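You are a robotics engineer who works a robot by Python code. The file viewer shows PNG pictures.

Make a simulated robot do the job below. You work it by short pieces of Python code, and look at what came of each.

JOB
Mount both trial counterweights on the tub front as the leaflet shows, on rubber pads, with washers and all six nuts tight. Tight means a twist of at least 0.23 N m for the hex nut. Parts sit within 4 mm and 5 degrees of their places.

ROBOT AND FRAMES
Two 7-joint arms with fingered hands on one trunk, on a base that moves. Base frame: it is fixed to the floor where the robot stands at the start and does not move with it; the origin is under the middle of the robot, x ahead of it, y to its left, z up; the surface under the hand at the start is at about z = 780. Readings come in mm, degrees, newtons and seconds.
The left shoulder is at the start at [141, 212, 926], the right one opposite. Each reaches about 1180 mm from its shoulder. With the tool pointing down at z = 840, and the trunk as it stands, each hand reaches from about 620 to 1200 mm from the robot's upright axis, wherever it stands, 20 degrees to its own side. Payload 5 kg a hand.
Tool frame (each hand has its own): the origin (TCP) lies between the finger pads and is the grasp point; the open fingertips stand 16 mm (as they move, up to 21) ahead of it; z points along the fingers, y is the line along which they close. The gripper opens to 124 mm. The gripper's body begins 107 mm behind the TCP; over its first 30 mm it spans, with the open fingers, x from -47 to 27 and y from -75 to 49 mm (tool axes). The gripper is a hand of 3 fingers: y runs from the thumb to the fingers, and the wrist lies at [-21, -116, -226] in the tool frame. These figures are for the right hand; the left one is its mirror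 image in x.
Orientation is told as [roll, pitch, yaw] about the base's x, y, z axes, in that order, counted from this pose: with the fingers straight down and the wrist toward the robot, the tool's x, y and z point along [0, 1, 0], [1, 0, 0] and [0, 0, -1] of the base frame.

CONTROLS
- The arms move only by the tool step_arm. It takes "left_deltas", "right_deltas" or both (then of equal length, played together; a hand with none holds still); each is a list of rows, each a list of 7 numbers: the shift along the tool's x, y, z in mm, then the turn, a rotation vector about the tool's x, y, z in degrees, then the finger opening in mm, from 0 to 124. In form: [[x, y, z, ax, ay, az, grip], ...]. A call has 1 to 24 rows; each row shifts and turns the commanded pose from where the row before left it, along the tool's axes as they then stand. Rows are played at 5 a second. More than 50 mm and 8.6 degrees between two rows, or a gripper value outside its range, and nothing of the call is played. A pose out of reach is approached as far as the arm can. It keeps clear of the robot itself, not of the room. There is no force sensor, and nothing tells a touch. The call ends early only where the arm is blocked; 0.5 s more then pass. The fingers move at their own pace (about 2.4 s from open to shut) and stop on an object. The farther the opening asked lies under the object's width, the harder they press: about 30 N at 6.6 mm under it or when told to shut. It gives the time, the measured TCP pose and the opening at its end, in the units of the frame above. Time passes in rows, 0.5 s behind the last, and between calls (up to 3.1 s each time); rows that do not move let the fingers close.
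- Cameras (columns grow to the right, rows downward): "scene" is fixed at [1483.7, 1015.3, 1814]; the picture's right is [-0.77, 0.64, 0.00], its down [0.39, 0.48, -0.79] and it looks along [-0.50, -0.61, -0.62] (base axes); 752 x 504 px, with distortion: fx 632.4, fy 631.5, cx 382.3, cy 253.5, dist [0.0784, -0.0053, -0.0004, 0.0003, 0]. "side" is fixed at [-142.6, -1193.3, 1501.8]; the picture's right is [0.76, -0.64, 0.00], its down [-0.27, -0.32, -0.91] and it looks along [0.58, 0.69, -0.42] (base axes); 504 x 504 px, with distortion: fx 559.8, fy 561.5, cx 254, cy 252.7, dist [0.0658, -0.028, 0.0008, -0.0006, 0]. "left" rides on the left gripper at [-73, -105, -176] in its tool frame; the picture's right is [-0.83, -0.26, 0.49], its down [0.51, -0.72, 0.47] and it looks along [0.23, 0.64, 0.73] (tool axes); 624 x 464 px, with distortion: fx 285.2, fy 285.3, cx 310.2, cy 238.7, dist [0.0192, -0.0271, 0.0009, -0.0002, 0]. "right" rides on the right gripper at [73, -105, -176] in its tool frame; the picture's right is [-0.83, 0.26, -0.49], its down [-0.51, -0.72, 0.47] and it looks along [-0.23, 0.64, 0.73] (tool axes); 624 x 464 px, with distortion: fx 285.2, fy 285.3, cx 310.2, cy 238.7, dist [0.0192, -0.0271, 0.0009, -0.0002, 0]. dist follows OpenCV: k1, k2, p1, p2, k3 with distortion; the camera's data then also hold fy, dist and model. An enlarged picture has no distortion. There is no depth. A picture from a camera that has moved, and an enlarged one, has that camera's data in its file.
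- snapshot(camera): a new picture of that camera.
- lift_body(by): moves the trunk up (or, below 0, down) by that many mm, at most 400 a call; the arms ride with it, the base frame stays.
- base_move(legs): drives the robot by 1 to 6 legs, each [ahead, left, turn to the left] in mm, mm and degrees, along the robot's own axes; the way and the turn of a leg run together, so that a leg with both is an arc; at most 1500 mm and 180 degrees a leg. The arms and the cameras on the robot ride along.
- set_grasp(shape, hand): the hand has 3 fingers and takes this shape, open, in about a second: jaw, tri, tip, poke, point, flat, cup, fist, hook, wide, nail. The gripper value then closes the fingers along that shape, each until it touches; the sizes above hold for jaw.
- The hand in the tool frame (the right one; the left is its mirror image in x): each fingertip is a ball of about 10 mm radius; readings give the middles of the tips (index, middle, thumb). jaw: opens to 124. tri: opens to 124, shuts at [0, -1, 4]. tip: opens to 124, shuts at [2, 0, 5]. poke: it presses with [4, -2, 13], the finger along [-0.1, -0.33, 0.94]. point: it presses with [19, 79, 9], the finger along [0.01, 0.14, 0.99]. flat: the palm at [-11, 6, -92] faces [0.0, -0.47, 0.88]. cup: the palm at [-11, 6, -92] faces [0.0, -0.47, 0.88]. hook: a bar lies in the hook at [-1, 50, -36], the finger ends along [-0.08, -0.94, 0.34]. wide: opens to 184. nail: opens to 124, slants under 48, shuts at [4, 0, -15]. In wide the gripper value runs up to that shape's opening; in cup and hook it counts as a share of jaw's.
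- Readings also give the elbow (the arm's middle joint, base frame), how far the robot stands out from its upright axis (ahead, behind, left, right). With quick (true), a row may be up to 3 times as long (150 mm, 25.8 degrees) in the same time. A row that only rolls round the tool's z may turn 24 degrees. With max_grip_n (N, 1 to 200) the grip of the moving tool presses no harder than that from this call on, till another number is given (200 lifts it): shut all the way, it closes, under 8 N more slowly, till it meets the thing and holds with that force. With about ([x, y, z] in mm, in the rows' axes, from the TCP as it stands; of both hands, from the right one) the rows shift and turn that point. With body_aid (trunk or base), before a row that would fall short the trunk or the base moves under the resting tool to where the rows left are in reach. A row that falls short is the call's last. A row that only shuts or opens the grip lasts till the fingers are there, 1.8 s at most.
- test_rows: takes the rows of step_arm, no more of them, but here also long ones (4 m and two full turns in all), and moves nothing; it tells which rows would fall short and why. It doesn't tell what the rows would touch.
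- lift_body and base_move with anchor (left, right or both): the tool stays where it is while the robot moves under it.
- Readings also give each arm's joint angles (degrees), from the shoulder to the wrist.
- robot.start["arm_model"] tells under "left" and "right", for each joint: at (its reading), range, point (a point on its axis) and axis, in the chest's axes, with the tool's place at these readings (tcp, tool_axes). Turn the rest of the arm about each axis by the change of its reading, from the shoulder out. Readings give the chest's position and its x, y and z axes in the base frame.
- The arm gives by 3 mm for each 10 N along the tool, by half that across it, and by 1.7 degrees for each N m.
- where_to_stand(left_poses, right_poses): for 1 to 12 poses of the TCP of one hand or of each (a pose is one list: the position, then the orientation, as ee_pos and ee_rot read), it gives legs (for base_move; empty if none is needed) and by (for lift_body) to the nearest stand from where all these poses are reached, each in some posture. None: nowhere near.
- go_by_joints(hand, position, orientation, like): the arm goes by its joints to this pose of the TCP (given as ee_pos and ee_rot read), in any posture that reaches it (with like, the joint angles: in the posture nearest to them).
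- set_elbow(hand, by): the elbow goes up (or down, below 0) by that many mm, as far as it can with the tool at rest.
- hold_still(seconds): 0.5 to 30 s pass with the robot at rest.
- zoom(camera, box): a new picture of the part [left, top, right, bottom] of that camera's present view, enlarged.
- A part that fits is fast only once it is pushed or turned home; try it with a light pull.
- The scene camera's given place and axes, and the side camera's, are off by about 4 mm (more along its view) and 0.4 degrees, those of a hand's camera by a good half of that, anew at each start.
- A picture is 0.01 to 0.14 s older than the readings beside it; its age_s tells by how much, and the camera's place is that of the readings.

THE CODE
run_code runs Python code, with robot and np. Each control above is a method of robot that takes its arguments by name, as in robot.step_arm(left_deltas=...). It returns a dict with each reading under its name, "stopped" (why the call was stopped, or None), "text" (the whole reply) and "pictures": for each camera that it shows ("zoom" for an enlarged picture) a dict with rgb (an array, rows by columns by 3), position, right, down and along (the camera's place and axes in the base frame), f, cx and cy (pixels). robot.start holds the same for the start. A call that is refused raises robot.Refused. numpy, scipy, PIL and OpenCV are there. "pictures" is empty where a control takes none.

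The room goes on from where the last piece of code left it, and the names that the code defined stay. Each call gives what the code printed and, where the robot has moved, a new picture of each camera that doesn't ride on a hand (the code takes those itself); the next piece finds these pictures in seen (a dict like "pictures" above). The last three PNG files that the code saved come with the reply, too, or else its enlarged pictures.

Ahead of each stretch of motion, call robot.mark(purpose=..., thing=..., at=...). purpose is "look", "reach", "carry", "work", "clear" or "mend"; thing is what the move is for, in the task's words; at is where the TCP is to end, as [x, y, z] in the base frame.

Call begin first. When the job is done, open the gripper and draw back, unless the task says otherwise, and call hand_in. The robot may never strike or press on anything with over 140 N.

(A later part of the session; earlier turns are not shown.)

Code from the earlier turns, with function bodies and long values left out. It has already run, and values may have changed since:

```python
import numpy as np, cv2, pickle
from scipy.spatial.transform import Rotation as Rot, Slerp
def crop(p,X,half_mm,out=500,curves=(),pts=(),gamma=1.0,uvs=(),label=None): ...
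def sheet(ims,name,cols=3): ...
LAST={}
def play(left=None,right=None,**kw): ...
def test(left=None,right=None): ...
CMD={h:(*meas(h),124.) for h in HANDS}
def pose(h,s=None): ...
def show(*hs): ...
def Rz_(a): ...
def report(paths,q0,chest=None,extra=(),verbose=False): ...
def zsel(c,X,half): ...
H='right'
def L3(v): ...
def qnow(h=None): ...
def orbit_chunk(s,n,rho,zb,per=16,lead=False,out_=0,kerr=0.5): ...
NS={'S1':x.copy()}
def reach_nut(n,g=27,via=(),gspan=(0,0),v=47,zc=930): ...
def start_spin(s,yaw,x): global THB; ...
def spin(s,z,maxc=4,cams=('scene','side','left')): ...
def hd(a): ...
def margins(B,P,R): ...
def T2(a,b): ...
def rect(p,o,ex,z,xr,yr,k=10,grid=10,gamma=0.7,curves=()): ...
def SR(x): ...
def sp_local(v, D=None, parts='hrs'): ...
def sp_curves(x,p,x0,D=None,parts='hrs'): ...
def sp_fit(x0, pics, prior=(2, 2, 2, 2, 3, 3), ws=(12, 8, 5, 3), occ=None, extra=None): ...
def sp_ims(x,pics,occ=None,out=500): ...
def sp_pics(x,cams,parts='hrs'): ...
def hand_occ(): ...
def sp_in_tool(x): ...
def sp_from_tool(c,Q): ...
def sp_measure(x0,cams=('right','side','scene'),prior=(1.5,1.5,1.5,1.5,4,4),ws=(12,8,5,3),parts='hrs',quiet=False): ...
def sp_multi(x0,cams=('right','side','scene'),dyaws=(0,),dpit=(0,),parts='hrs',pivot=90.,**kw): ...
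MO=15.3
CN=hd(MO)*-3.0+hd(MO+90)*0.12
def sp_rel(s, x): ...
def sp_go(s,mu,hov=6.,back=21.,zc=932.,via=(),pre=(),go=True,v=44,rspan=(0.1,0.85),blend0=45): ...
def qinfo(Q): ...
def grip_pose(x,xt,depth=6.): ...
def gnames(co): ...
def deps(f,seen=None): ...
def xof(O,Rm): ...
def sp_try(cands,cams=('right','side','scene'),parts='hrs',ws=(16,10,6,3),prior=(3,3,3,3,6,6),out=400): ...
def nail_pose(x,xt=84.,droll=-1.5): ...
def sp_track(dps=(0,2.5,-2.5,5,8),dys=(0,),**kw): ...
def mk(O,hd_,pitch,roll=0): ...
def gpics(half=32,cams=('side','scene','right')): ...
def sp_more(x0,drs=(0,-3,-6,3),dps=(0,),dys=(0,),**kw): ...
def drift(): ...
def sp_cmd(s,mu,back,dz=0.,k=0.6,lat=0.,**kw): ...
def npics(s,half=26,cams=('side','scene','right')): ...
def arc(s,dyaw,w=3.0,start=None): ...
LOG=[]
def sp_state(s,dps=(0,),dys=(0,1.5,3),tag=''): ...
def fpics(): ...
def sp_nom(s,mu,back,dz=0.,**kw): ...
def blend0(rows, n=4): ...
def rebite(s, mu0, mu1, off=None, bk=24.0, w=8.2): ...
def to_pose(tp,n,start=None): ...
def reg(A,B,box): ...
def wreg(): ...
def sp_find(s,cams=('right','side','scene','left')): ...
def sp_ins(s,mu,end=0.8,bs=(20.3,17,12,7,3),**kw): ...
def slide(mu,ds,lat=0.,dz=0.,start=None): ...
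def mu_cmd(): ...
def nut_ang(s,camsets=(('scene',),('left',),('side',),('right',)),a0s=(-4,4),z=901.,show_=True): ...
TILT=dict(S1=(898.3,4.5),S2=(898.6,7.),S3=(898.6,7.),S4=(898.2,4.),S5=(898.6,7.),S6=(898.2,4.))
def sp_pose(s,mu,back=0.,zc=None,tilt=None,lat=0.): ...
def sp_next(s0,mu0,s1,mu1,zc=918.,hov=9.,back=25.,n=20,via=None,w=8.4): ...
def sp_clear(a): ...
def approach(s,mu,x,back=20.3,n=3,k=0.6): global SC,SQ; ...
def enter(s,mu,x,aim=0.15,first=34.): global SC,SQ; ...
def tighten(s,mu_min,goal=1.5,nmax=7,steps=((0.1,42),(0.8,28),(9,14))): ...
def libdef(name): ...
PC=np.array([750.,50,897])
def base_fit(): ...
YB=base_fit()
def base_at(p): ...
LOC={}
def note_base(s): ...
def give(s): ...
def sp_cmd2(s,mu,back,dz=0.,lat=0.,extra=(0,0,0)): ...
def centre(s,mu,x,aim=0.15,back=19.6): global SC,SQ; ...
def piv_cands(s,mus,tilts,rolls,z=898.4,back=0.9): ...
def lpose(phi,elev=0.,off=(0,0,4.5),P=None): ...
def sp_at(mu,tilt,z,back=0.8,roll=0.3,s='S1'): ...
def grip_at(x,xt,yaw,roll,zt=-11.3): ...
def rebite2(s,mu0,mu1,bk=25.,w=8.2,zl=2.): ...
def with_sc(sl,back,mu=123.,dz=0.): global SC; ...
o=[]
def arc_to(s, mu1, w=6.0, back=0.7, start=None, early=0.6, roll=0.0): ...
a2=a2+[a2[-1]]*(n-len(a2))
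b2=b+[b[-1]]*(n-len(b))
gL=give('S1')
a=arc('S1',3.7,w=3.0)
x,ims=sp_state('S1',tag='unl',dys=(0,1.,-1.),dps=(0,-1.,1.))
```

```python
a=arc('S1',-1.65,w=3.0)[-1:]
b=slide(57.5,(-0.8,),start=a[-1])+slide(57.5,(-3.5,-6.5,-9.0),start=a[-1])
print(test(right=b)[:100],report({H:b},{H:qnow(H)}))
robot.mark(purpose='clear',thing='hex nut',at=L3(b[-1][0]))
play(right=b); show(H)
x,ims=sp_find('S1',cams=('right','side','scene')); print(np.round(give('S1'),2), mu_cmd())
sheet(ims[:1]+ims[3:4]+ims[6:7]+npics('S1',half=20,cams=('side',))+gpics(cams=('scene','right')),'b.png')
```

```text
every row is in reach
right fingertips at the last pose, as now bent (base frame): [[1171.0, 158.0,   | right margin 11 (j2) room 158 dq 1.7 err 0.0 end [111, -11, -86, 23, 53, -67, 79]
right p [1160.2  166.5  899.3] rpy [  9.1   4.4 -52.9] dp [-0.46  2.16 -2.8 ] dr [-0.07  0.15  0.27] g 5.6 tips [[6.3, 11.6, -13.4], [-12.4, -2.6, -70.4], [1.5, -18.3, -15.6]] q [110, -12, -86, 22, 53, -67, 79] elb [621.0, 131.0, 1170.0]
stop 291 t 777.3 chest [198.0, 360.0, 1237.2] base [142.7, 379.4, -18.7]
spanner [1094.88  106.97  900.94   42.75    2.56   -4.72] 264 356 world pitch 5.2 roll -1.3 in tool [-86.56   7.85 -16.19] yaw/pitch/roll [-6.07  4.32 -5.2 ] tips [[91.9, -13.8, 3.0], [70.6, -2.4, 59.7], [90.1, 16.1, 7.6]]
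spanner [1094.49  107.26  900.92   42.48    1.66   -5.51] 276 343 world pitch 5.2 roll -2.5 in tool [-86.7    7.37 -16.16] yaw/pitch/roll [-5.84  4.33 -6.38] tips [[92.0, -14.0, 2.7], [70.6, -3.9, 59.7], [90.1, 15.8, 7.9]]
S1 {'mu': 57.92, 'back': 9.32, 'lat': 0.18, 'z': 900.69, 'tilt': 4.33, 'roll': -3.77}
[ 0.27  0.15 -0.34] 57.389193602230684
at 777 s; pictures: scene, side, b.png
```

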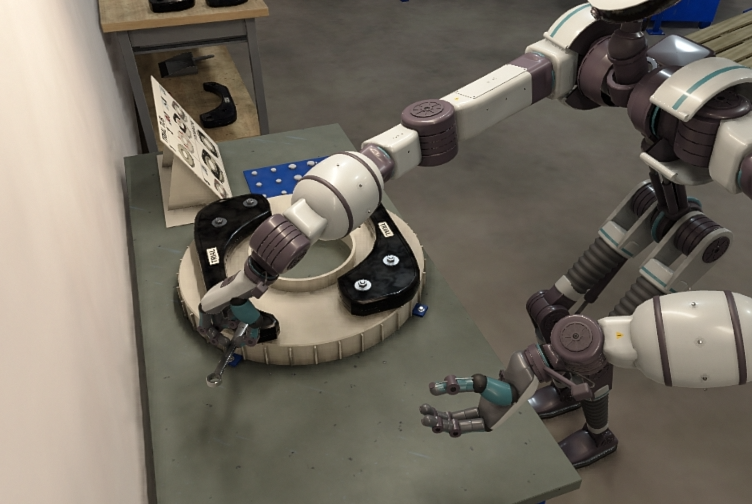

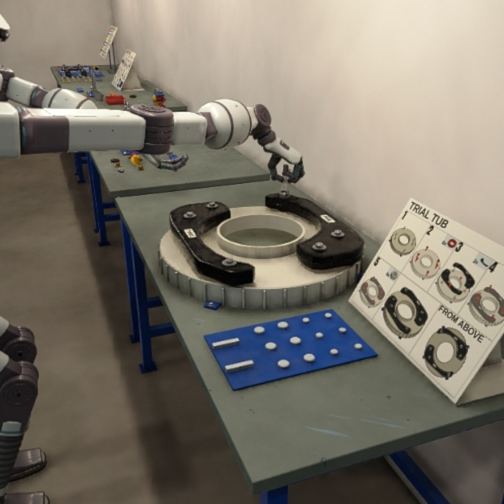

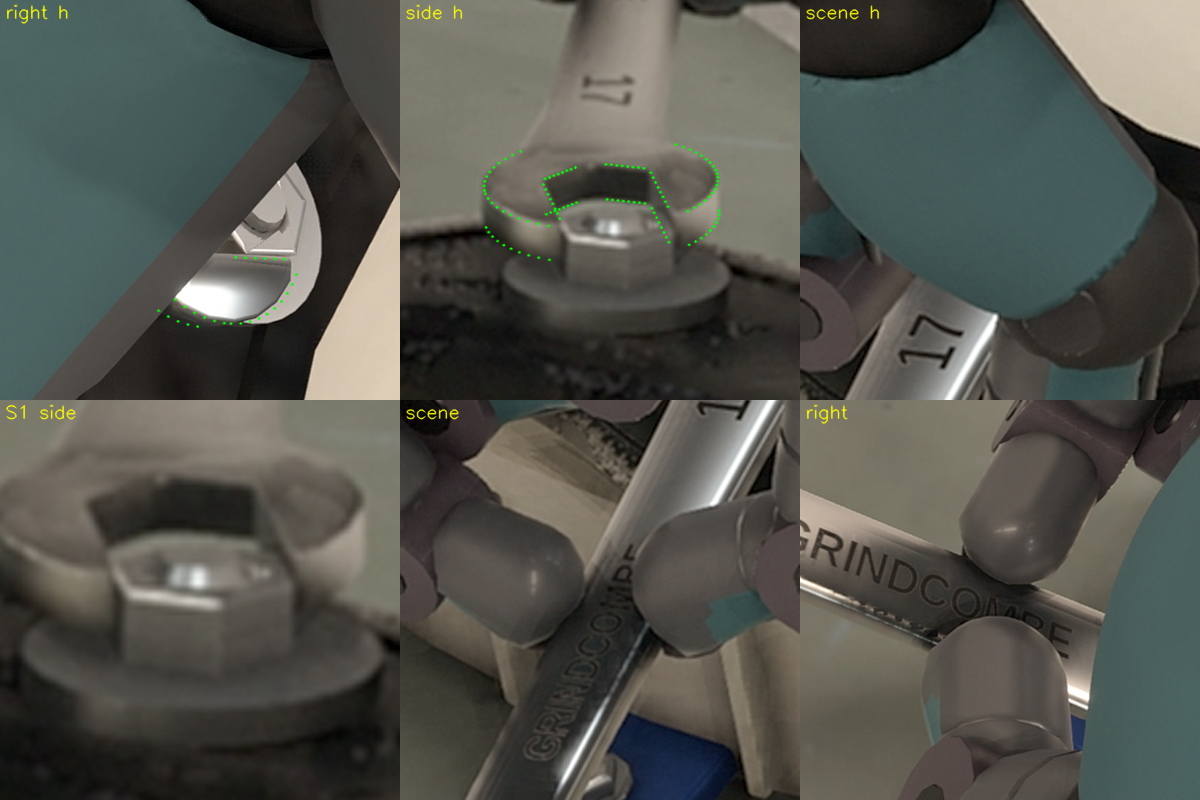

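```python
for s_,tag,r,muc,dpt,tp in LOG:
    print(s_,tag,'mu %.1f back %.1f z %.1f roll %.1f cmd %.1f'%(r['mu'],r['back'],r['z'],r['roll'],muc),'dp tool',np.round(dpt,2),'tips y',tp[0][1].round(1),tp[2][1].round(1))
print(YB,PC)
o=nut_ang('S1',camsets=(('side',),('right',),('left',)),a0s=(-4,0,4)); sheet(o,'c.png')
```

```text
S6 seated mu 59.6 back 0.6 z 898.1 roll -0.7 cmd 59.2 dp tool [ 0.05 -0.62  0.29] tips y 13.6 -17.7
Traceback (most recent call last):
  File "code356", line 2, in <module>
    for s_,tag,r,muc,dpt,tp in LOG:
        ^^^^^^^^^^^^^^^^^^^
ValueError: too many values to unpack (expected 6)
at 777 s; pictures: none, as the robot has not moved
```

```python
for e in LOG:
    s_,tag,r,muc,dpt,tp=e[:6]
    print(s_,tag,'mu %.1f back %.1f z %.1f roll %.1f cmd %.1f'%(r['mu'],r['back'],r['z'],r['roll'],muc),'dp tool',np.round(dpt,2),'tips y',tp[0][1].round(1),tp[2][1].round(1),[np.round(v,2) for v in e[6:] if np.size(v)<4])
print(YB,PC)
o=nut_ang('S1',camsets=(('side',),('right',),('left',)),a0s=(-4,0,4)); sheet(o,'c.png')
```

```text
S6 seated mu 59.6 back 0.6 z 898.1 roll -0.7 cmd 59.2 dp tool [ 0.05 -0.62  0.29] tips y 13.6 -17.7 []
Traceback (most recent call last):
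  File "code357", line 3, in <module>
    s_,tag,r,muc,dpt,tp=e[:6]
                        ~^^^^
KeyError: slice(None, 6, None)
at 777 s; pictures: none, as the robot has not moved
```

```python
for e in LOG:
    if isinstance(e,dict):
        print({k:(np.round(v,2).tolist() if not isinstance(v,(str,dict)) and np.size(v)<4 else (v if isinstance(v,str) else '..')) for k,v in e.items()}); continue
    s_,tag,r,muc,dpt,tp=e[:6]
    print(s_,tag,'mu %.1f back %.1f z %.1f roll %.1f cmd %.1f'%(r['mu'],r['back'],r['z'],r['roll'],muc),'dp tool',np.round(dpt,2),'tips y',tp[0][1].round(1),tp[2][1].round(1))
print(YB,PC)
o=nut_ang('S1',camsets=(('side',),('right',),('left',)),a0s=(-4,0,4)); sheet(o,'c.png')
```

```text
S6 seated mu 59.6 back 0.6 z 898.1 roll -0.7 cmd 59.2 dp tool [ 0.05 -0.62  0.29] tips y 13.6 -17.7
Traceback (most recent call last):
  File "code358", line 4, in <module>
    print({k:(np.round(v,2).tolist() if not isinstance(v,(str,dict)) and np.size(v)<4 else (v if isinstance(v,str) else '..')) for k,v in e.items()}); continue
              ~~~~~~~~^^^^^
TypeError: unsupported operand type(s) for *: 'NoneType' and 'float'
at 777 s; pictures: none, as the robot has not moved
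```

```python
for e in LOG:
    if not isinstance(e,tuple) or len(e)!=6: continue
    s_,tag,r,muc,dpt,tp=e
    print(s_,tag,'mu %.1f back %.1f z %.1f roll %.1f cmd %.1f'%(r['mu'],r['back'],r['z'],r['roll'],muc),'dp tool',np.round(dpt,2),'tips y',tp[0][1].round(1),tp[2][1].round(1))
print(YB,PC)
o=nut_ang('S1',camsets=(('side',),('right',),('left',)),a0s=(-4,0,4)); sheet(o,'c.png')
```

```text
S6 seated mu 59.6 back 0.6 z 898.1 roll -0.7 cmd 59.2 dp tool [ 0.05 -0.62  0.29] tips y 13.6 -17.7
S6 -7 mu 51.9 back 0.8 z 898.1 roll 0.4 cmd 52.3 dp tool [0.34 0.43 0.25] tips y 13.6 -16.8
S6 -17 mu 42.3 back 1.3 z 898.0 roll -0.1 cmd 42.3 dp tool [ 0.72 -0.55  0.51] tips y 13.6 -16.8
S6 -32 mu 27.1 back 0.7 z 898.3 roll -0.0 cmd 27.3 dp tool [ 0.26 -0.23 -0.4 ] tips y 13.6 -16.8
S6 -52 mu 7.4 back 0.3 z 898.2 roll -0.0 cmd 7.3 dp tool [-0.43 -0.16  0.29] tips y 13.6 -16.8
S6 -67 mu -7.2 back 0.2 z 898.1 roll 0.0 cmd -7.7 dp tool [-0.63 -0.91  0.6 ] tips y 13.6 -16.8
S6 -77 mu -17.1 back 0.4 z 898.2 roll 0.1 cmd -17.7 dp tool [-0.51 -0.8   1.35] tips y 13.6 -16.8
S6 pre2 mu 103.7 back 23.2 z 899.9 roll 2.2 cmd 105.7 dp tool [-0.16  0.38  1.02] tips y 11.7 -17.8
S6 pre2b mu 107.3 back 22.6 z 898.9 roll 0.5 cmd 106.8 dp tool [0.11 0.51 0.56] tips y 12.7 -17.8
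S6 2:-14 mu 93.2 back 0.5 z 897.2 roll 1.2 cmd 92.8 dp tool [0.3  0.19 0.43] tips y 12.7 -16.5
S6 2:-39 mu 69.0 back 0.2 z 897.4 roll 0.1 cmd 67.8 dp tool [ 0.16 -1.43  2.07] tips y 12.7 -18.2
S6 2:-49 mu 59.6 back 0.5 z 896.9 roll 0.9 cmd 57.8 dp tool [ 0.49 -1.74  1.42] tips y 10.6 -18.2
S4 -34 mu -171.8 back 2.4 z 898.2 roll 4.7 cmd -170.1 dp tool [1.63 0.31 0.82] tips y 12.6 -17.5
S4 in mu 154.9 back 13.1 z 899.2 roll -4.2 cmd 155.5 dp tool [10.09  0.92  0.41] tips y 13.3 -16.8
S4 in1 mu -171.3 back 12.9 z 898.1 roll 0.5 cmd -170.9 dp tool [0.08 0.54 0.97] tips y 13.3 -16.8
S4 -24 mu 165.1 back 1.0 z 897.8 roll -0.1 cmd 164.7 dp tool [ 0.05 -0.03  1.19] tips y 13.3 -16.8
S4 137 mu 137.9 back 1.1 z 897.8 roll -0.4 cmd 136.7 dp tool [ 0.71 -0.46  1.44] tips y 13.3 -16.8
S4 109 mu 110.4 back 1.1 z 897.6 roll -0.8 cmd 108.7 dp tool [ 0.6  -1.58  0.75] tips y 13.3 -16.8
S4 96 mu 97.9 back 0.8 z 897.5 roll -0.5 cmd 95.7 dp tool [ 0.15 -2.05  1.34] tips y 13.3 -16.8
S5 in1 mu -178.7 back 13.2 z 898.6 roll 0.1 cmd -178.6 dp tool [1.17 0.3  1.02] tips y 13.3 -17.3
S5 first mu 147.2 back 1.1 z 898.3 roll 0.0 cmd 147.3 dp tool [0.56 0.47 1.62] tips y 13.3 -17.3
S5 105 mu 106.2 back 0.7 z 898.0 roll -0.2 cmd 105.3 dp tool [ 0.03 -0.45  1.35] tips y 13.3 -17.3
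S5 77 mu 78.8 back 1.6 z 897.6 roll 0.1 cmd 77.3 dp tool [ 1.28 -1.13  0.11] tips y 13.3 -17.3
S5 63 mu 64.8 back 0.9 z 897.8 roll 0.1 cmd 63.3 dp tool [ 0.99 -2.03  1.15] tips y 13.3 -17.3
S1 in1 mu 145.5 back 12.6 z 899.2 roll 0.2 cmd 145.2 dp tool [0.68 0.34 1.67] tips y 13.3 -17.3
S1 first mu 102.3 back 1.6 z 898.2 roll 0.4 cmd 101.2 dp tool [ 1.39 -0.32  2.61] tips y 13.3 -17.3
S1 49 mu 50.6 back 1.6 z 898.1 roll 0.1 cmd 49.2 dp tool [ 1.66 -3.62  1.93] tips y 4.7 -11.1
S1 55 mu 56.4 back 0.3 z 899.6 roll -1.8 cmd 55.3 dp tool [ 0.28 -2.32  3.09] tips y 11.6 -17.9
S1 unl mu 58.6 back -0.1 z 900.0 roll -2.8 cmd 59.0 dp tool [-0.    0.24  2.47] tips y 11.6 -17.9
[-0.12  0.63 -0.85 -0.05  0.12  0.17] [750.  50. 897.]
(('side',), [1088.1, 96.33, 900.17, 23.27, -0.04, -0.01], array([-98.31,  12.28, -17.64]))
(('side',), [1088.1, 96.3, 900.15, 22.89, -0.04, -0.01], array([-98.33,  12.3 , -17.62]))
(('side',), [1088.34, 96.28, 901.0, 23.24, 0.0, -8.21], array([-98.01,  12.4 , -18.45]))
(('right',), [1089.0, 96.88, 900.98, 27.34, -0.02, -2.4], array([-97.14,  12.33, -18.28]))
(('right',), [1089.12, 97.07, 900.97, 28.76, -0.04, -0.05], array([-96.94,  12.24, -18.23]))
(('right',), [1088.86, 97.26, 900.98, 33.24, -0.04, -0.02], array([-97.03,  11.93, -18.23]))
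(('left',), [1087.1, 96.86, 899.84, 26.6, 0.05, 0.04], array([-98.85,  11.28, -17.31]))
(('left',), [1085.78, 101.35, 900.98, 32.32, 0.05, 0.06], array([-97.08,   6.83, -17.84]))
(('left',), [1087.0, 101.44, 901.01, 38.36, -0.0, 0.05], array([-96.05,   7.5 , -17.76]))
at 777 s; pictures: c.png
```

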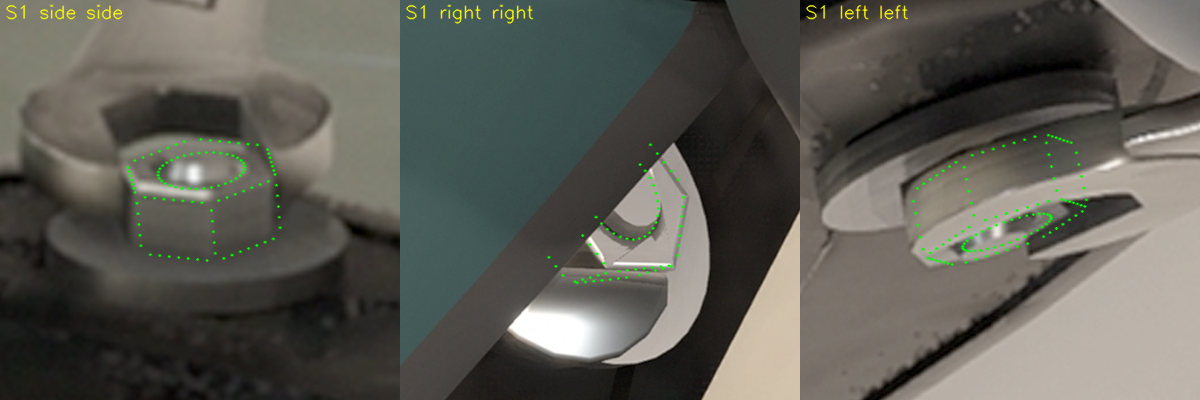

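```python
SC,SQ=sp_in_tool(x); NS['S1'][3]=27.5
def sp_fly(pre,s1,mu1,zc=918.,hov=3.,back=24.5,n=10,via=None,w=8.4,target=None):
    p0,Ra,_=pre[-1]; p1,Rb,_=target or sp_cmd2(s1,mu1,back,hov); m=Ra@SQ@hd(MO); mu0=np.degrees(np.arctan2(m[1],m[0]))%360; d=mu1-mu0
    res=Rot.from_matrix((Rz_(d)@Ra).T@Rb).as_rotvec()
    n=max(n,int(np.ceil(abs(d)/w))+1)
    k=np.ones(n); k[0]=0.6; k[-1]=0.45
    if abs(d)/(n-1.75)<w: k[0]=0.45; k[1]=0.85; k[-1]=0.25; k[-2]=0.7
    ur=np.cumsum(k)/k.sum()
    kv=np.sin(np.pi*(np.arange(n)+1.0)/(n+0.8))**0.8; up=np.cumsum(kv)/kv.sum()
    rows=[]
    for i in range(n):
        u=up[i]; c=(p0+p1)/2 if via is None else np.r_[via,0]
        p=(1-u)**2*p0+2*u*(1-u)*c+u*u*p1
        z0=min(1,(i+1)/2.0); z1=min(1,(n-1-i)/2.5)
        p[2]=zc+(p0[2]-zc)*(1-np.sin(z0*np.pi/2))+(p1[2]-zc)*(1-np.sin(z1*np.pi/2))
        rows.append((p,Rz_(d*ur[i])@Ra@Rot.from_rotvec(res*ur[i]).as_matrix(),0.))
    return list(pre)+rows
def lift_off(mu,steps=((2.0,2.0),(4.0,7.),(5.0,14.))):
    p,R,g=CMD[H]; return [(p+d*hd(mu)+np.array([0,0,z]),R,g) for d,z in steps]
print(TILT['S5'],LOC.get('S5'))
TILT['S5']=(898.6,5.5)
a=sp_fly(lift_off(57.7),'S5',66.5,zc=924.,n=10)
print(np.array([q[0] for q in a]).round(1)); print(sp_clear(a)); print(test(right=a)[:100]); print(report({H:a,'left':[CMD['left']]*len(a)},{h:qnow(h) for h in ('left','right')}))
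c=[sp_cmd2('S5',m_,0.8) for m_ in np.arange(66.5,34,-6)]
print(report({H:a+c},{H:qnow(H)}), sp_clear(c))
```

```text
(898.6, 7.0) None
[[1161.8  166.   904.1]
 [1162.8  167.7  909.1]
 [1163.4  168.5  916.1]
 [1150.8  173.6  921.7]
 [1129.8  182.1  924. ]
 [1102.2  193.3  924. ]
 [1070.4  206.1  924. ]
 [1036.6  219.8  924. ]
 [1003.   233.4  924. ]
 [ 971.8  246.   924. ]
 [ 945.5  256.7  922.9]
 [ 925.9  264.6  914.8]
 [ 915.4  268.8  901.8]]
[(0, 'S1', 1, 7, 900.9), (1, 'S1', 1, 7, 905.9), (12, 'S5', 0, 12, 898.5)]
every row is in reach
right fingertips at the last pose, as now bent (base frame): [[927.0, 263.0, 9
 | right margin 10 (j2) room 155 dq 10.5 err 0.0 end [108, 14, -88, 92, 50, -89, 107] | left margin 26 (j4) room 215 dq 0.8 err 0.0 end [111, 85, -105, 117, 16, -22, -110] | gap 214
 | right margin 10 (j2) room 150 dq 10.5 err 0.0 end [107, 12, -86, 85, 51, -102, 128] [(0, 'S5', 0, 13, 895.4), (1, 'S5', 0, 13, 895.4), (2, 'S5', 0, 13, 895.4), (3, 'S5', 0, 13, 895.4), (4, 'S5', 0, 13, 895.4), (5, 'S5', 0, 13, 895.4)]
at 777 s; pictures: scene, side
```

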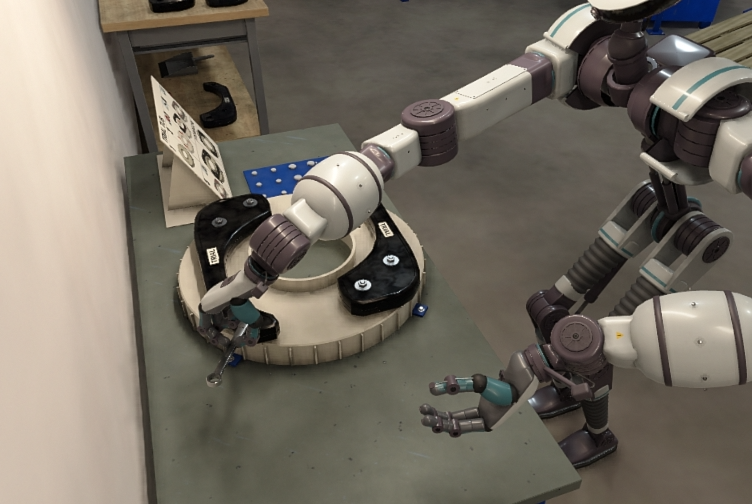

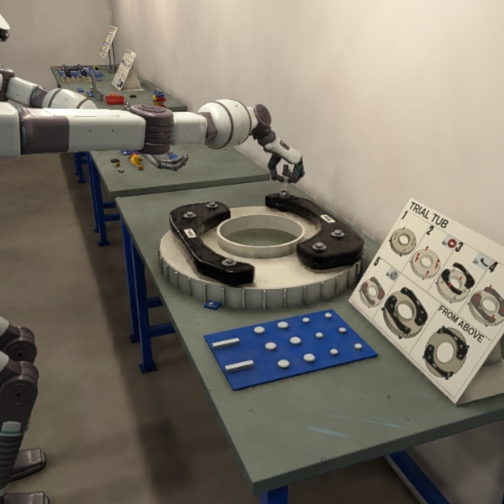

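```python
robot.mark(purpose='carry',thing='spanner',at=L3(a[-1][0]))
play(right=a); show(H); note_base('S5')
x,ims=sp_find('S5',cams=('right','side','scene')); print(np.round(give('S5'),2), mu_cmd())
o=nut_ang('S5',camsets=(('scene',),('side',),('right',),('scene','side')),a0s=(-3,3))
sheet(ims[:1]+ims[3:4]+ims[6:7]+gpics()+o[:3],'b.png')
```

```text
right p [913.8 270.3 900.4] rpy [  8.9   8.6 -44. ] dp [-1.53  1.48 -1.35] dr [0.14 0.3  0.14] g 5.0 tips [[6.8, 10.2, -15.4], [-13.0, -4.0, -67.7], [1.8, -17.4, -15.4]] q [108, 14, -90, 92, 51, -88, 108] elb [560.0, -74.0, 1153.0]
stop 292 t 780.4 chest [196.3, 360.3, 1240.4] base [142.8, 379.4, -18.7]
spanner [856.41 201.59 899.89  49.74  -4.72 -15.79] 277 345 world pitch 6.5 roll -15.1 in tool [-88.18   6.48 -14.22] yaw/pitch/roll [ -5.54   3.08 -23.11] tips [[94.0, -14.3, 0.7], [72.9, -19.5, 54.2], [91.7, 11.5, 11.5]]
spanner [856.4  201.56 899.9   49.72  -4.81 -15.95] 292 344 world pitch 6.6 roll -15.2 in tool [-88.21   6.5  -14.23] yaw/pitch/roll [ -5.55   3.05 -23.28] tips [[94.0, -14.3, 0.6], [72.9, -19.6, 54.1], [91.7, 11.5, 11.5]]
S5 {'mu': 65.36, 'back': 23.77, 'lat': 2.93, 'z': 899.74, 'tilt': 2.34, 'roll': -16.48}
[ 0.41 -0.07  0.02] 66.33505045426078
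(('scene',), [847.09, 175.1, 901.05, 36.57, -0.02, -0.01], array([-112.95,   17.89,  -21.02]))
(('scene',), [847.07, 175.25, 901.05, 41.03, -0.01, -0.01], array([-112.86,   17.76,  -20.99]))
(('side',), [847.64, 176.26, 901.03, 37.16, 0.04, -3.55], array([-111.76,   17.49,  -20.76]))
(('side',), [847.65, 176.27, 901.03, 37.46, 0.04, -3.49], array([-111.75,   17.49,  -20.76]))
(('right',), [847.87, 176.08, 901.07, 37.52, 0.04, 0.04], array([-111.71,   17.77,  -20.83]))
(('right',), [847.88, 176.07, 901.07, 37.51, 0.04, 0.04], array([-111.71,   17.78,  -20.83]))
(('scene', 'side'), [847.18, 175.49, 901.37, 37.06, 0.02, -3.1], array([-112.57,   17.63,  -21.25]))
(('scene', 'side'), [847.17, 175.49, 901.36, 36.95, 0.02, -3.29], array([-112.57,   17.63,  -21.24]))
at 780 s; pictures: scene, side, b.png
```

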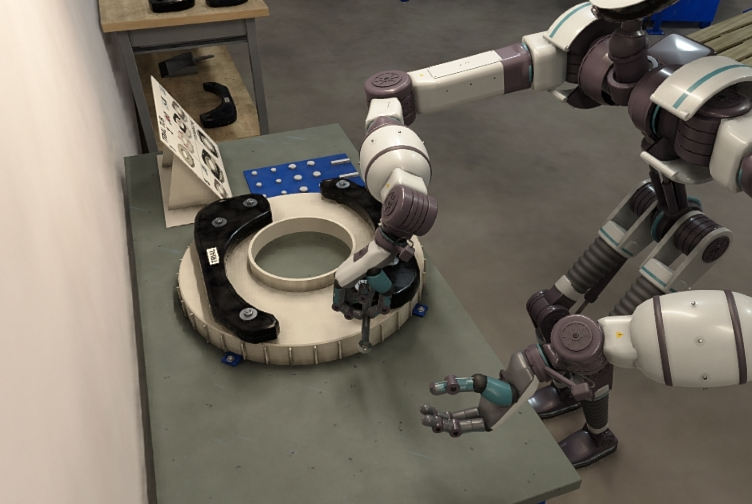

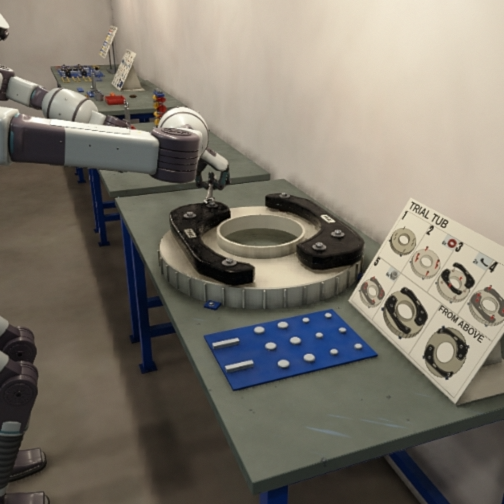

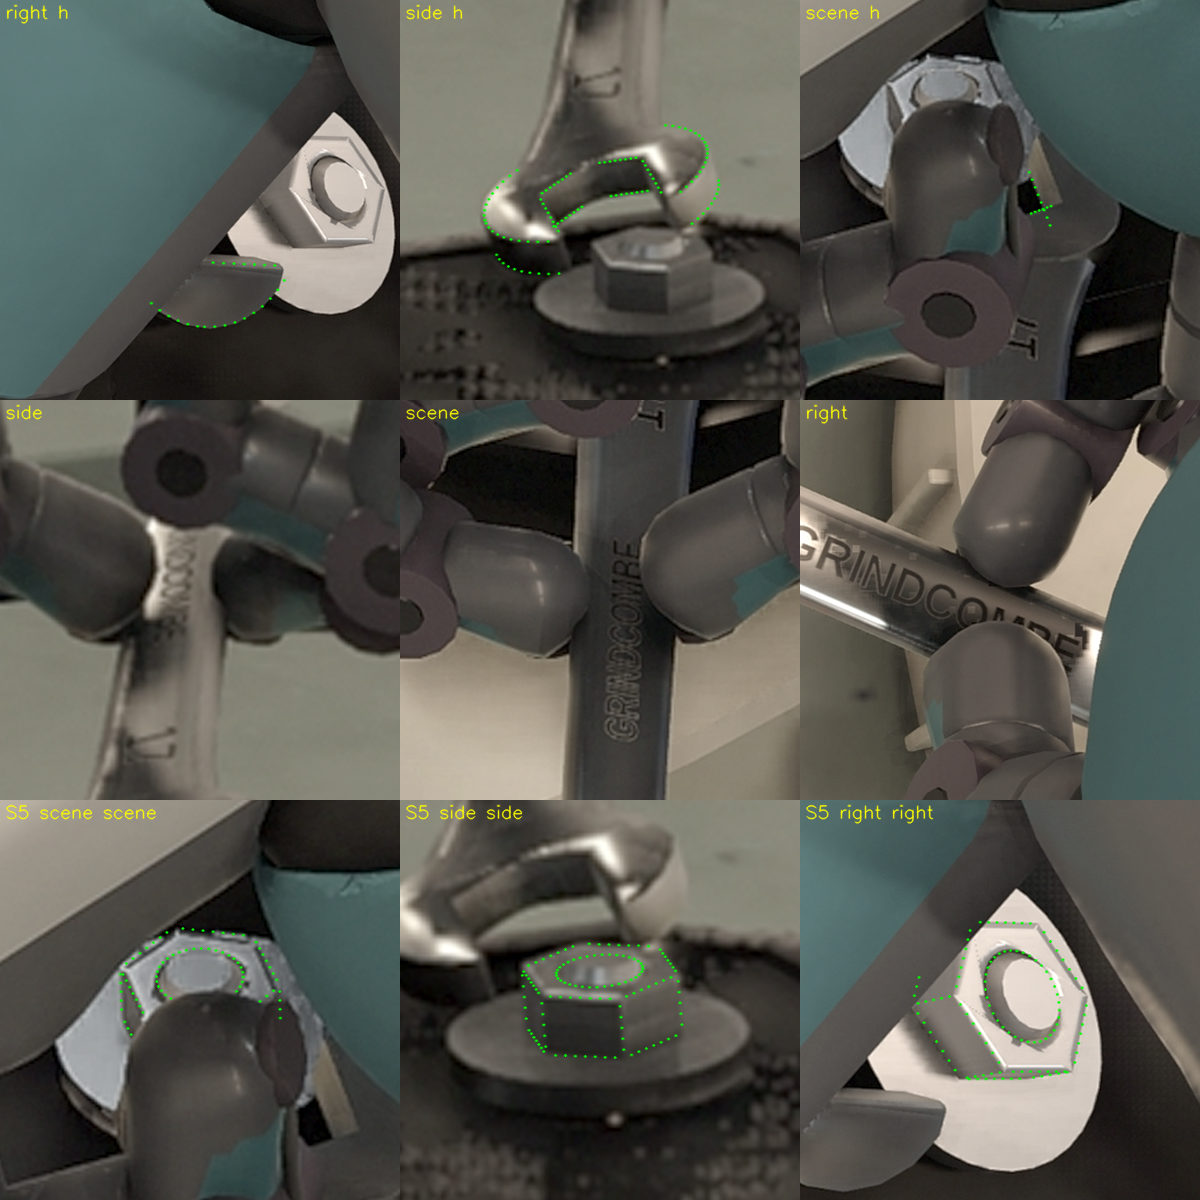

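```python
G=pose(H)[0]+pose(H)[1]@np.array([4,-3,-9]); o=[]
for c in ('side','scene','right','left'):
    p=zsel(c,G,26); o.append(crop(p,G,21,out=600,gamma=0.6,label=c))
sheet(o,'b.png',2)
print(LAST['left']['position'] if 'left' in LAST else None)
```

```text
[ 872.32  718.69 1054.23]
at 780 s; pictures: b.png
```

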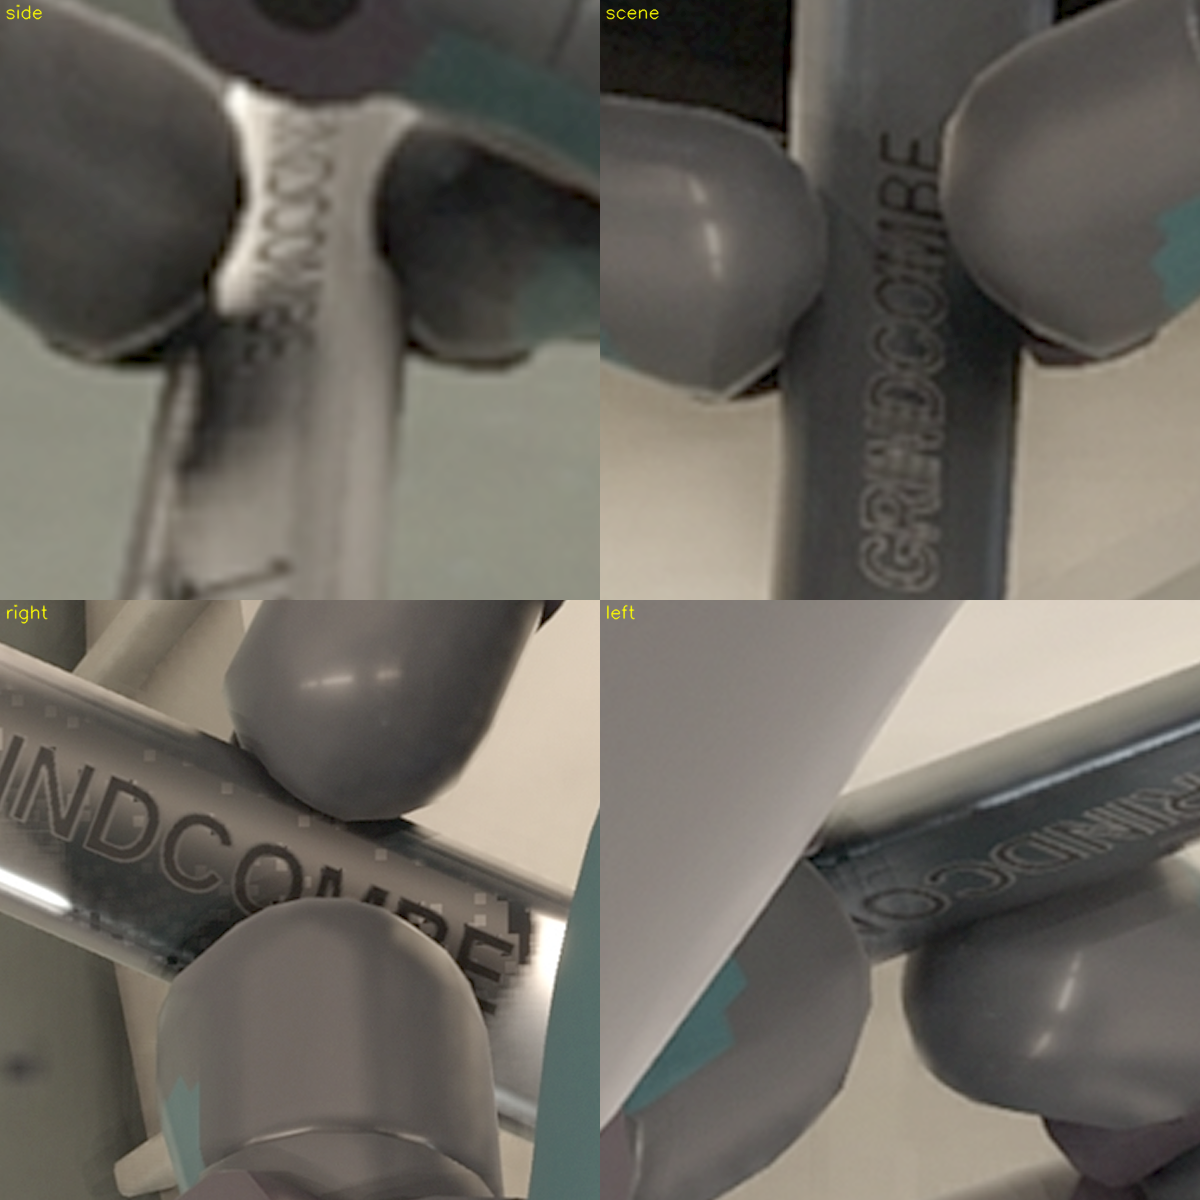

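```python
NS['S5'][3]=37.3
SC,SQ=sp_in_tool(x)
a=to_pose(sp_cmd2('S5',67.3,20.6,0.3),4)
c=[sp_cmd2('S5',67.3,b_) for b_ in (14,7,1)]
print(test(right=a+c)[:60],report({H:a+c},{H:qnow(H)}))
robot.mark(purpose='carry',thing='spanner',at=L3(a[-1][0]))
play(right=a); show(H); note_base('S5')
x,ims=sp_find('S5',cams=('right','side','scene')); print(np.round(give('S5'),2), mu_cmd())
sheet(ims[:1]+ims[3:4]+ims[6:7]+npics('S5',cams=('left','scene','side'))+gpics(),'b.png')
```

```text
every row is in reach
right fingertips at the last pose, as   | right margin 27 (j6) room 160 dq 5.0 err 0.0 end [106, 16, -84, 85, 67, -87, 94]
right p [911.  270.2 898.3] rpy [  6.5  25.2 -41.5] dp [-0.76  1.92 -1.02] dr [0.05 0.02 0.3 ] g 2.8 tips [[6.9, 10.1, -14.6], [-12.9, -3.3, -70.1], [0.5, -16.7, -15.3]] q [106, 14, -84, 83, 67, -87, 95] elb [560.0, -70.0, 1142.0]
stop 293 t 781.6 chest [196.4, 360.1, 1240.1] base [142.7, 379.4, -18.7]
spanner [856.7  198.15 899.09  51.93   3.45  -4.4 ] 280 365 world pitch 5.4 roll -1.3 in tool [-88.92   6.07 -13.86] yaw/pitch/roll [ -5.48   3.04 -26.07] tips [[94.8, -14.4, -0.6], [73.5, -24.5, 55.1], [91.0, 10.0, 11.8]]
spanner [856.69 198.09 899.16  51.93   3.23  -4.64] 299 364 world pitch 5.4 roll -1.7 in tool [-88.97   6.08 -13.94] yaw/pitch/roll [ -5.48   3.07 -26.39] tips [[94.9, -14.3, -0.7], [73.5, -24.7, 54.9], [91.0, 9.9, 11.8]]
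S5 {'mu': 67.36, 'back': 20.77, 'lat': 0.4, 'z': 898.9, 'tilt': 4.77, 'roll': -3.02}
[0.03 0.5  0.23] 67.13517976821525
at 782 s; pictures: scene, side, b.png
```

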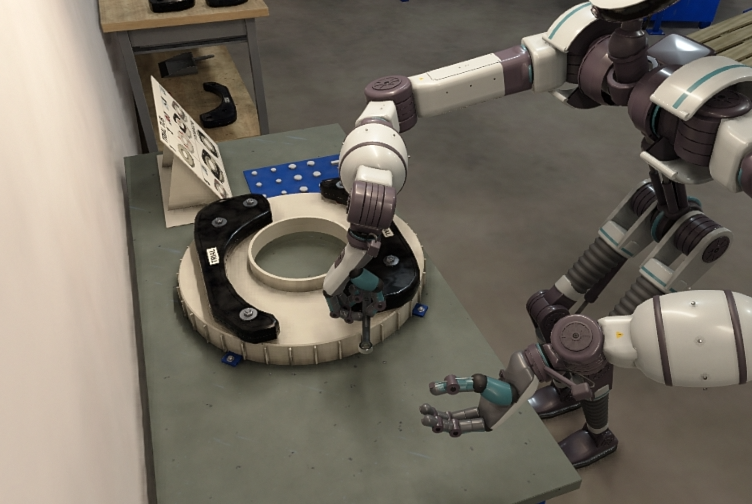

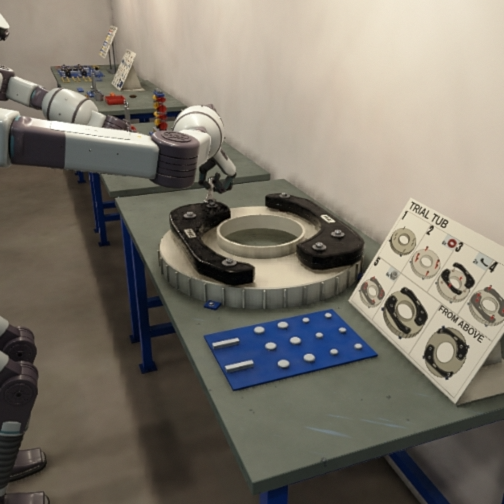

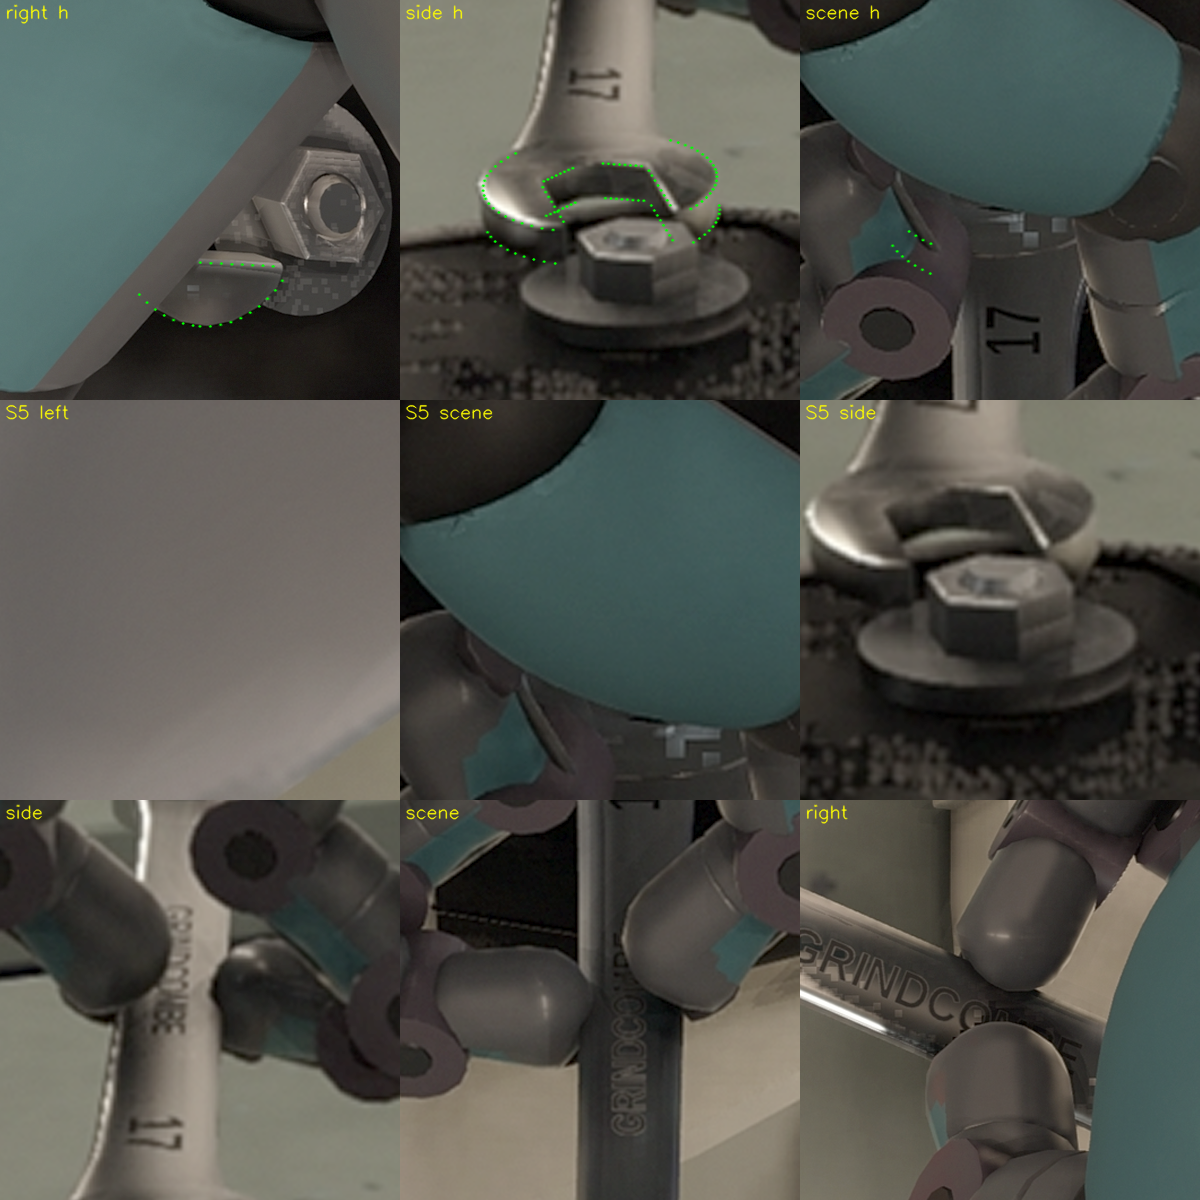

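```python
SC,SQ=sp_in_tool(x); r=sp_rel(s:='S5',x); mu=67.3
def roll_about(row,ang,mu_axis_R,P0):
    p,R,g=row; Rr=Rot.from_rotvec(np.radians(ang)*mu_axis_R).as_matrix(); return (P0+Rr@(p-P0),Rr@R,g)
p,R,g=CMD[H]; head=p+R@(SC+SQ@CN); axm=R@SQ@hd(MO)
st=roll_about(CMD[H],3.6,axm,head)
d=r['back']-12.5; g0=give(s)
a=slide(mu,(d*0.22,d*0.62,d),lat=0.2-r['lat'],dz=-0.1,start=st)
robot.mark(purpose='work',thing='hex nut',at=L3(a[-1][0])); play(right=a); show(H)
x,ims=sp_find(s,cams=('right','side','scene')); print('give',np.round(g0,2),np.round(give(s),2))
sheet(ims[:1]+ims[3:4]+ims[6:7]+gpics(),'b.png')
```

```text
right p [907.5 261.8 897.5] rpy [  5.   28.7 -42.3] dp [-0.84  0.97 -0.32] dr [ 0.01  0.25 -0.05] g 2.8 tips [[6.9, 10.1, -14.6], [-12.9, -3.2, -71.1], [0.5, -16.7, -15.3]] q [106, 14, -83, 81, 70, -88, 92] elb [560.0, -70.0, 1139.0]
stop 294 t 782.6 chest [196.1, 360.1, 1240.2] base [142.7, 379.4, -18.7]
spanner [853.63 189.34 899.14  51.96   4.69  -1.6 ] 268 370 world pitch 4.7 roll 1.6 in tool [-89.02   7.05 -13.49] yaw/pitch/roll [ -5.89   2.84 -26.65] tips [[94.9, -14.1, -0.5], [73.8, -25.2, 56.0], [91.3, 10.1, 12.1]]
spanner [853.59 189.37 899.17  51.94   4.67  -1.6 ] 287 369 world pitch 4.7 roll 1.6 in tool [-89.02   6.99 -13.48] yaw/pitch/roll [ -5.87   2.84 -26.66] tips [[94.9, -14.1, -0.5], [73.8, -25.3, 55.9], [91.3, 10.1, 12.1]]
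S5 {'mu': 67.23, 'back': 11.54, 'lat': -0.06, 'z': 898.91, 'tilt': 4.93, 'roll': 0.33}
give [0.03 0.5  0.23] [-0.45 -0.31  0.91]
at 783 s; pictures: scene, side, b.png
```

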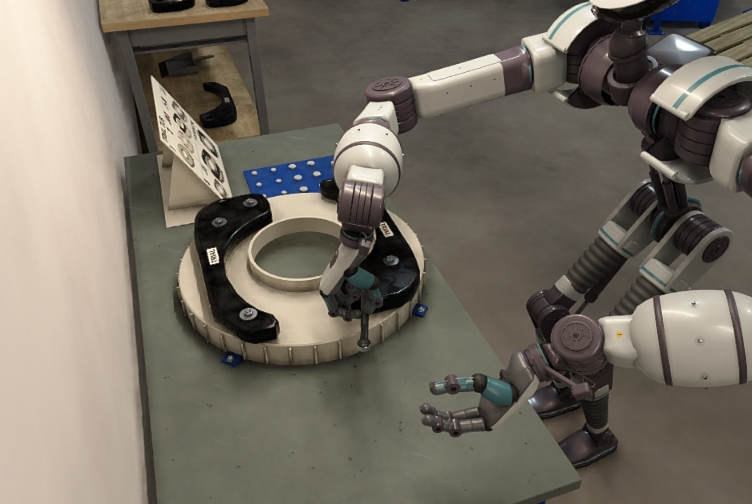

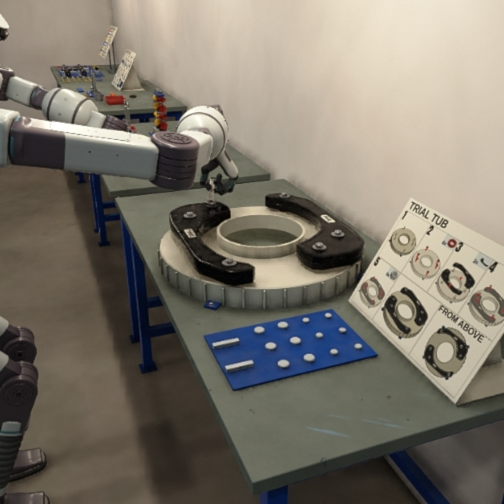

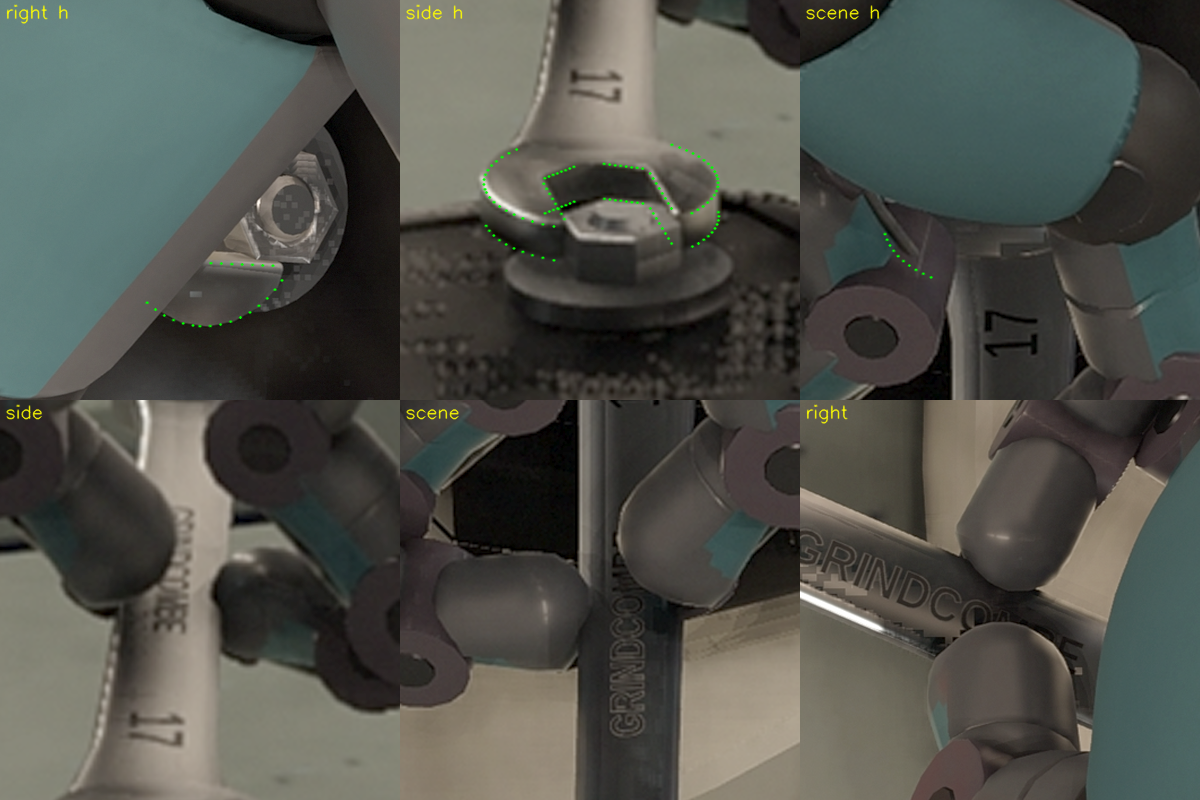

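```python
SC,SQ=sp_in_tool(x); r=sp_rel(s,x); d=r['back']-1.0
a=slide(mu,(d*0.26,d*0.6,d*0.88,d),dz=-0.3)
p,R,g=a[-1]; T=p+R@(SC+SQ@np.array([92,4.,0])); ax=R@SQ@np.array([1.,0,0]); c0=np.r_[NS[s][:2],0]; b=[]
for u in (0.12,0.38,0.66,0.88,1.):
    q=roll_about(a[-1],-22*u,ax,T); Rz=Rz_(-2.5*u); b.append((c0+Rz@(q[0]-c0),Rz@q[1],g))
print(test(right=a+b)[:60],report({H:a+b},{H:qnow(H)}))
robot.mark(purpose='work',thing='hex nut',at=L3(b[-1][0])); play(right=a+b); show(H)
x0=sp_at(66.,4.8,898.6,back=1.,roll=-2.,s='S5')
x,ims=sp_more(x0,drs=(0,-6,-12),dps=(0,1.5,-1.5),dys=(0,1.5,-1.5),ws=(12,8,5,3),cams=('right','side','scene'))
x,ims=sp_more(x,drs=(0,-3,3),dps=(0,1,-1),dys=(0,1,-1),ws=(6,4,2.5),cams=('right','side','scene'))
print({k:float(v) for k,v in sp_rel(s,x).items()},'give',np.round(give(s),2))
sheet(ims[:1]+ims[3:4]+ims[6:7]+gpics(),'b.png')
```

```text
every row is in reach
right fingertips at the last pose, as   | right margin 25 (j6) room 156 dq 5.5 err 0.0 end [109, 15, -90, 93, 50, -90, 108]
right p [908.  249.3 898.4] rpy [  7.3   7.  -46. ] dp [-1.89  2.87 -0.45] dr [ 0.45  0.07 -0.1 ] g 2.4 tips [[6.4, 13.0, -11.5], [-12.9, -3.2, -71.1], [-0.1, -17.1, -16.9]] q [109, 15, -91, 93, 51, -90, 109] elb [556.0, -85.0, 1157.0]
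stop 295 t 784.7 chest [196.6, 360.2, 1240.6] base [142.7, 379.4, -18.7]
spanner [849.78 179.58 897.64  49.9    4.06  -2.82] 267 370 world pitch 4.9 roll 0.5 in tool [-89.49   9.67 -11.93] yaw/pitch/roll [-6.41  3.08 -6.06] tips [[94.8, -14.4, 3.3], [74.3, -2.1, 63.4], [91.4, 15.6, 11.5]]
spanner [850.36 179.31 896.49  50.22   5.45  -1.73] 271 362 world pitch 5.3 roll 2.2 in tool [-89.39  10.4  -10.84] yaw/pitch/roll [-6.68  2.74 -4.31] tips [[94.7, -14.1, 4.2], [74.6, 0.1, 64.1], [91.5, 16.2, 11.6]]
{'mu': 65.49, 'back': 1.05, 'lat': -0.86, 'z': 896.2, 'tilt': 5.68, 'roll': 0.68} give [1.59 0.48 0.78]
at 785 s; pictures: scene, side, b.png
```

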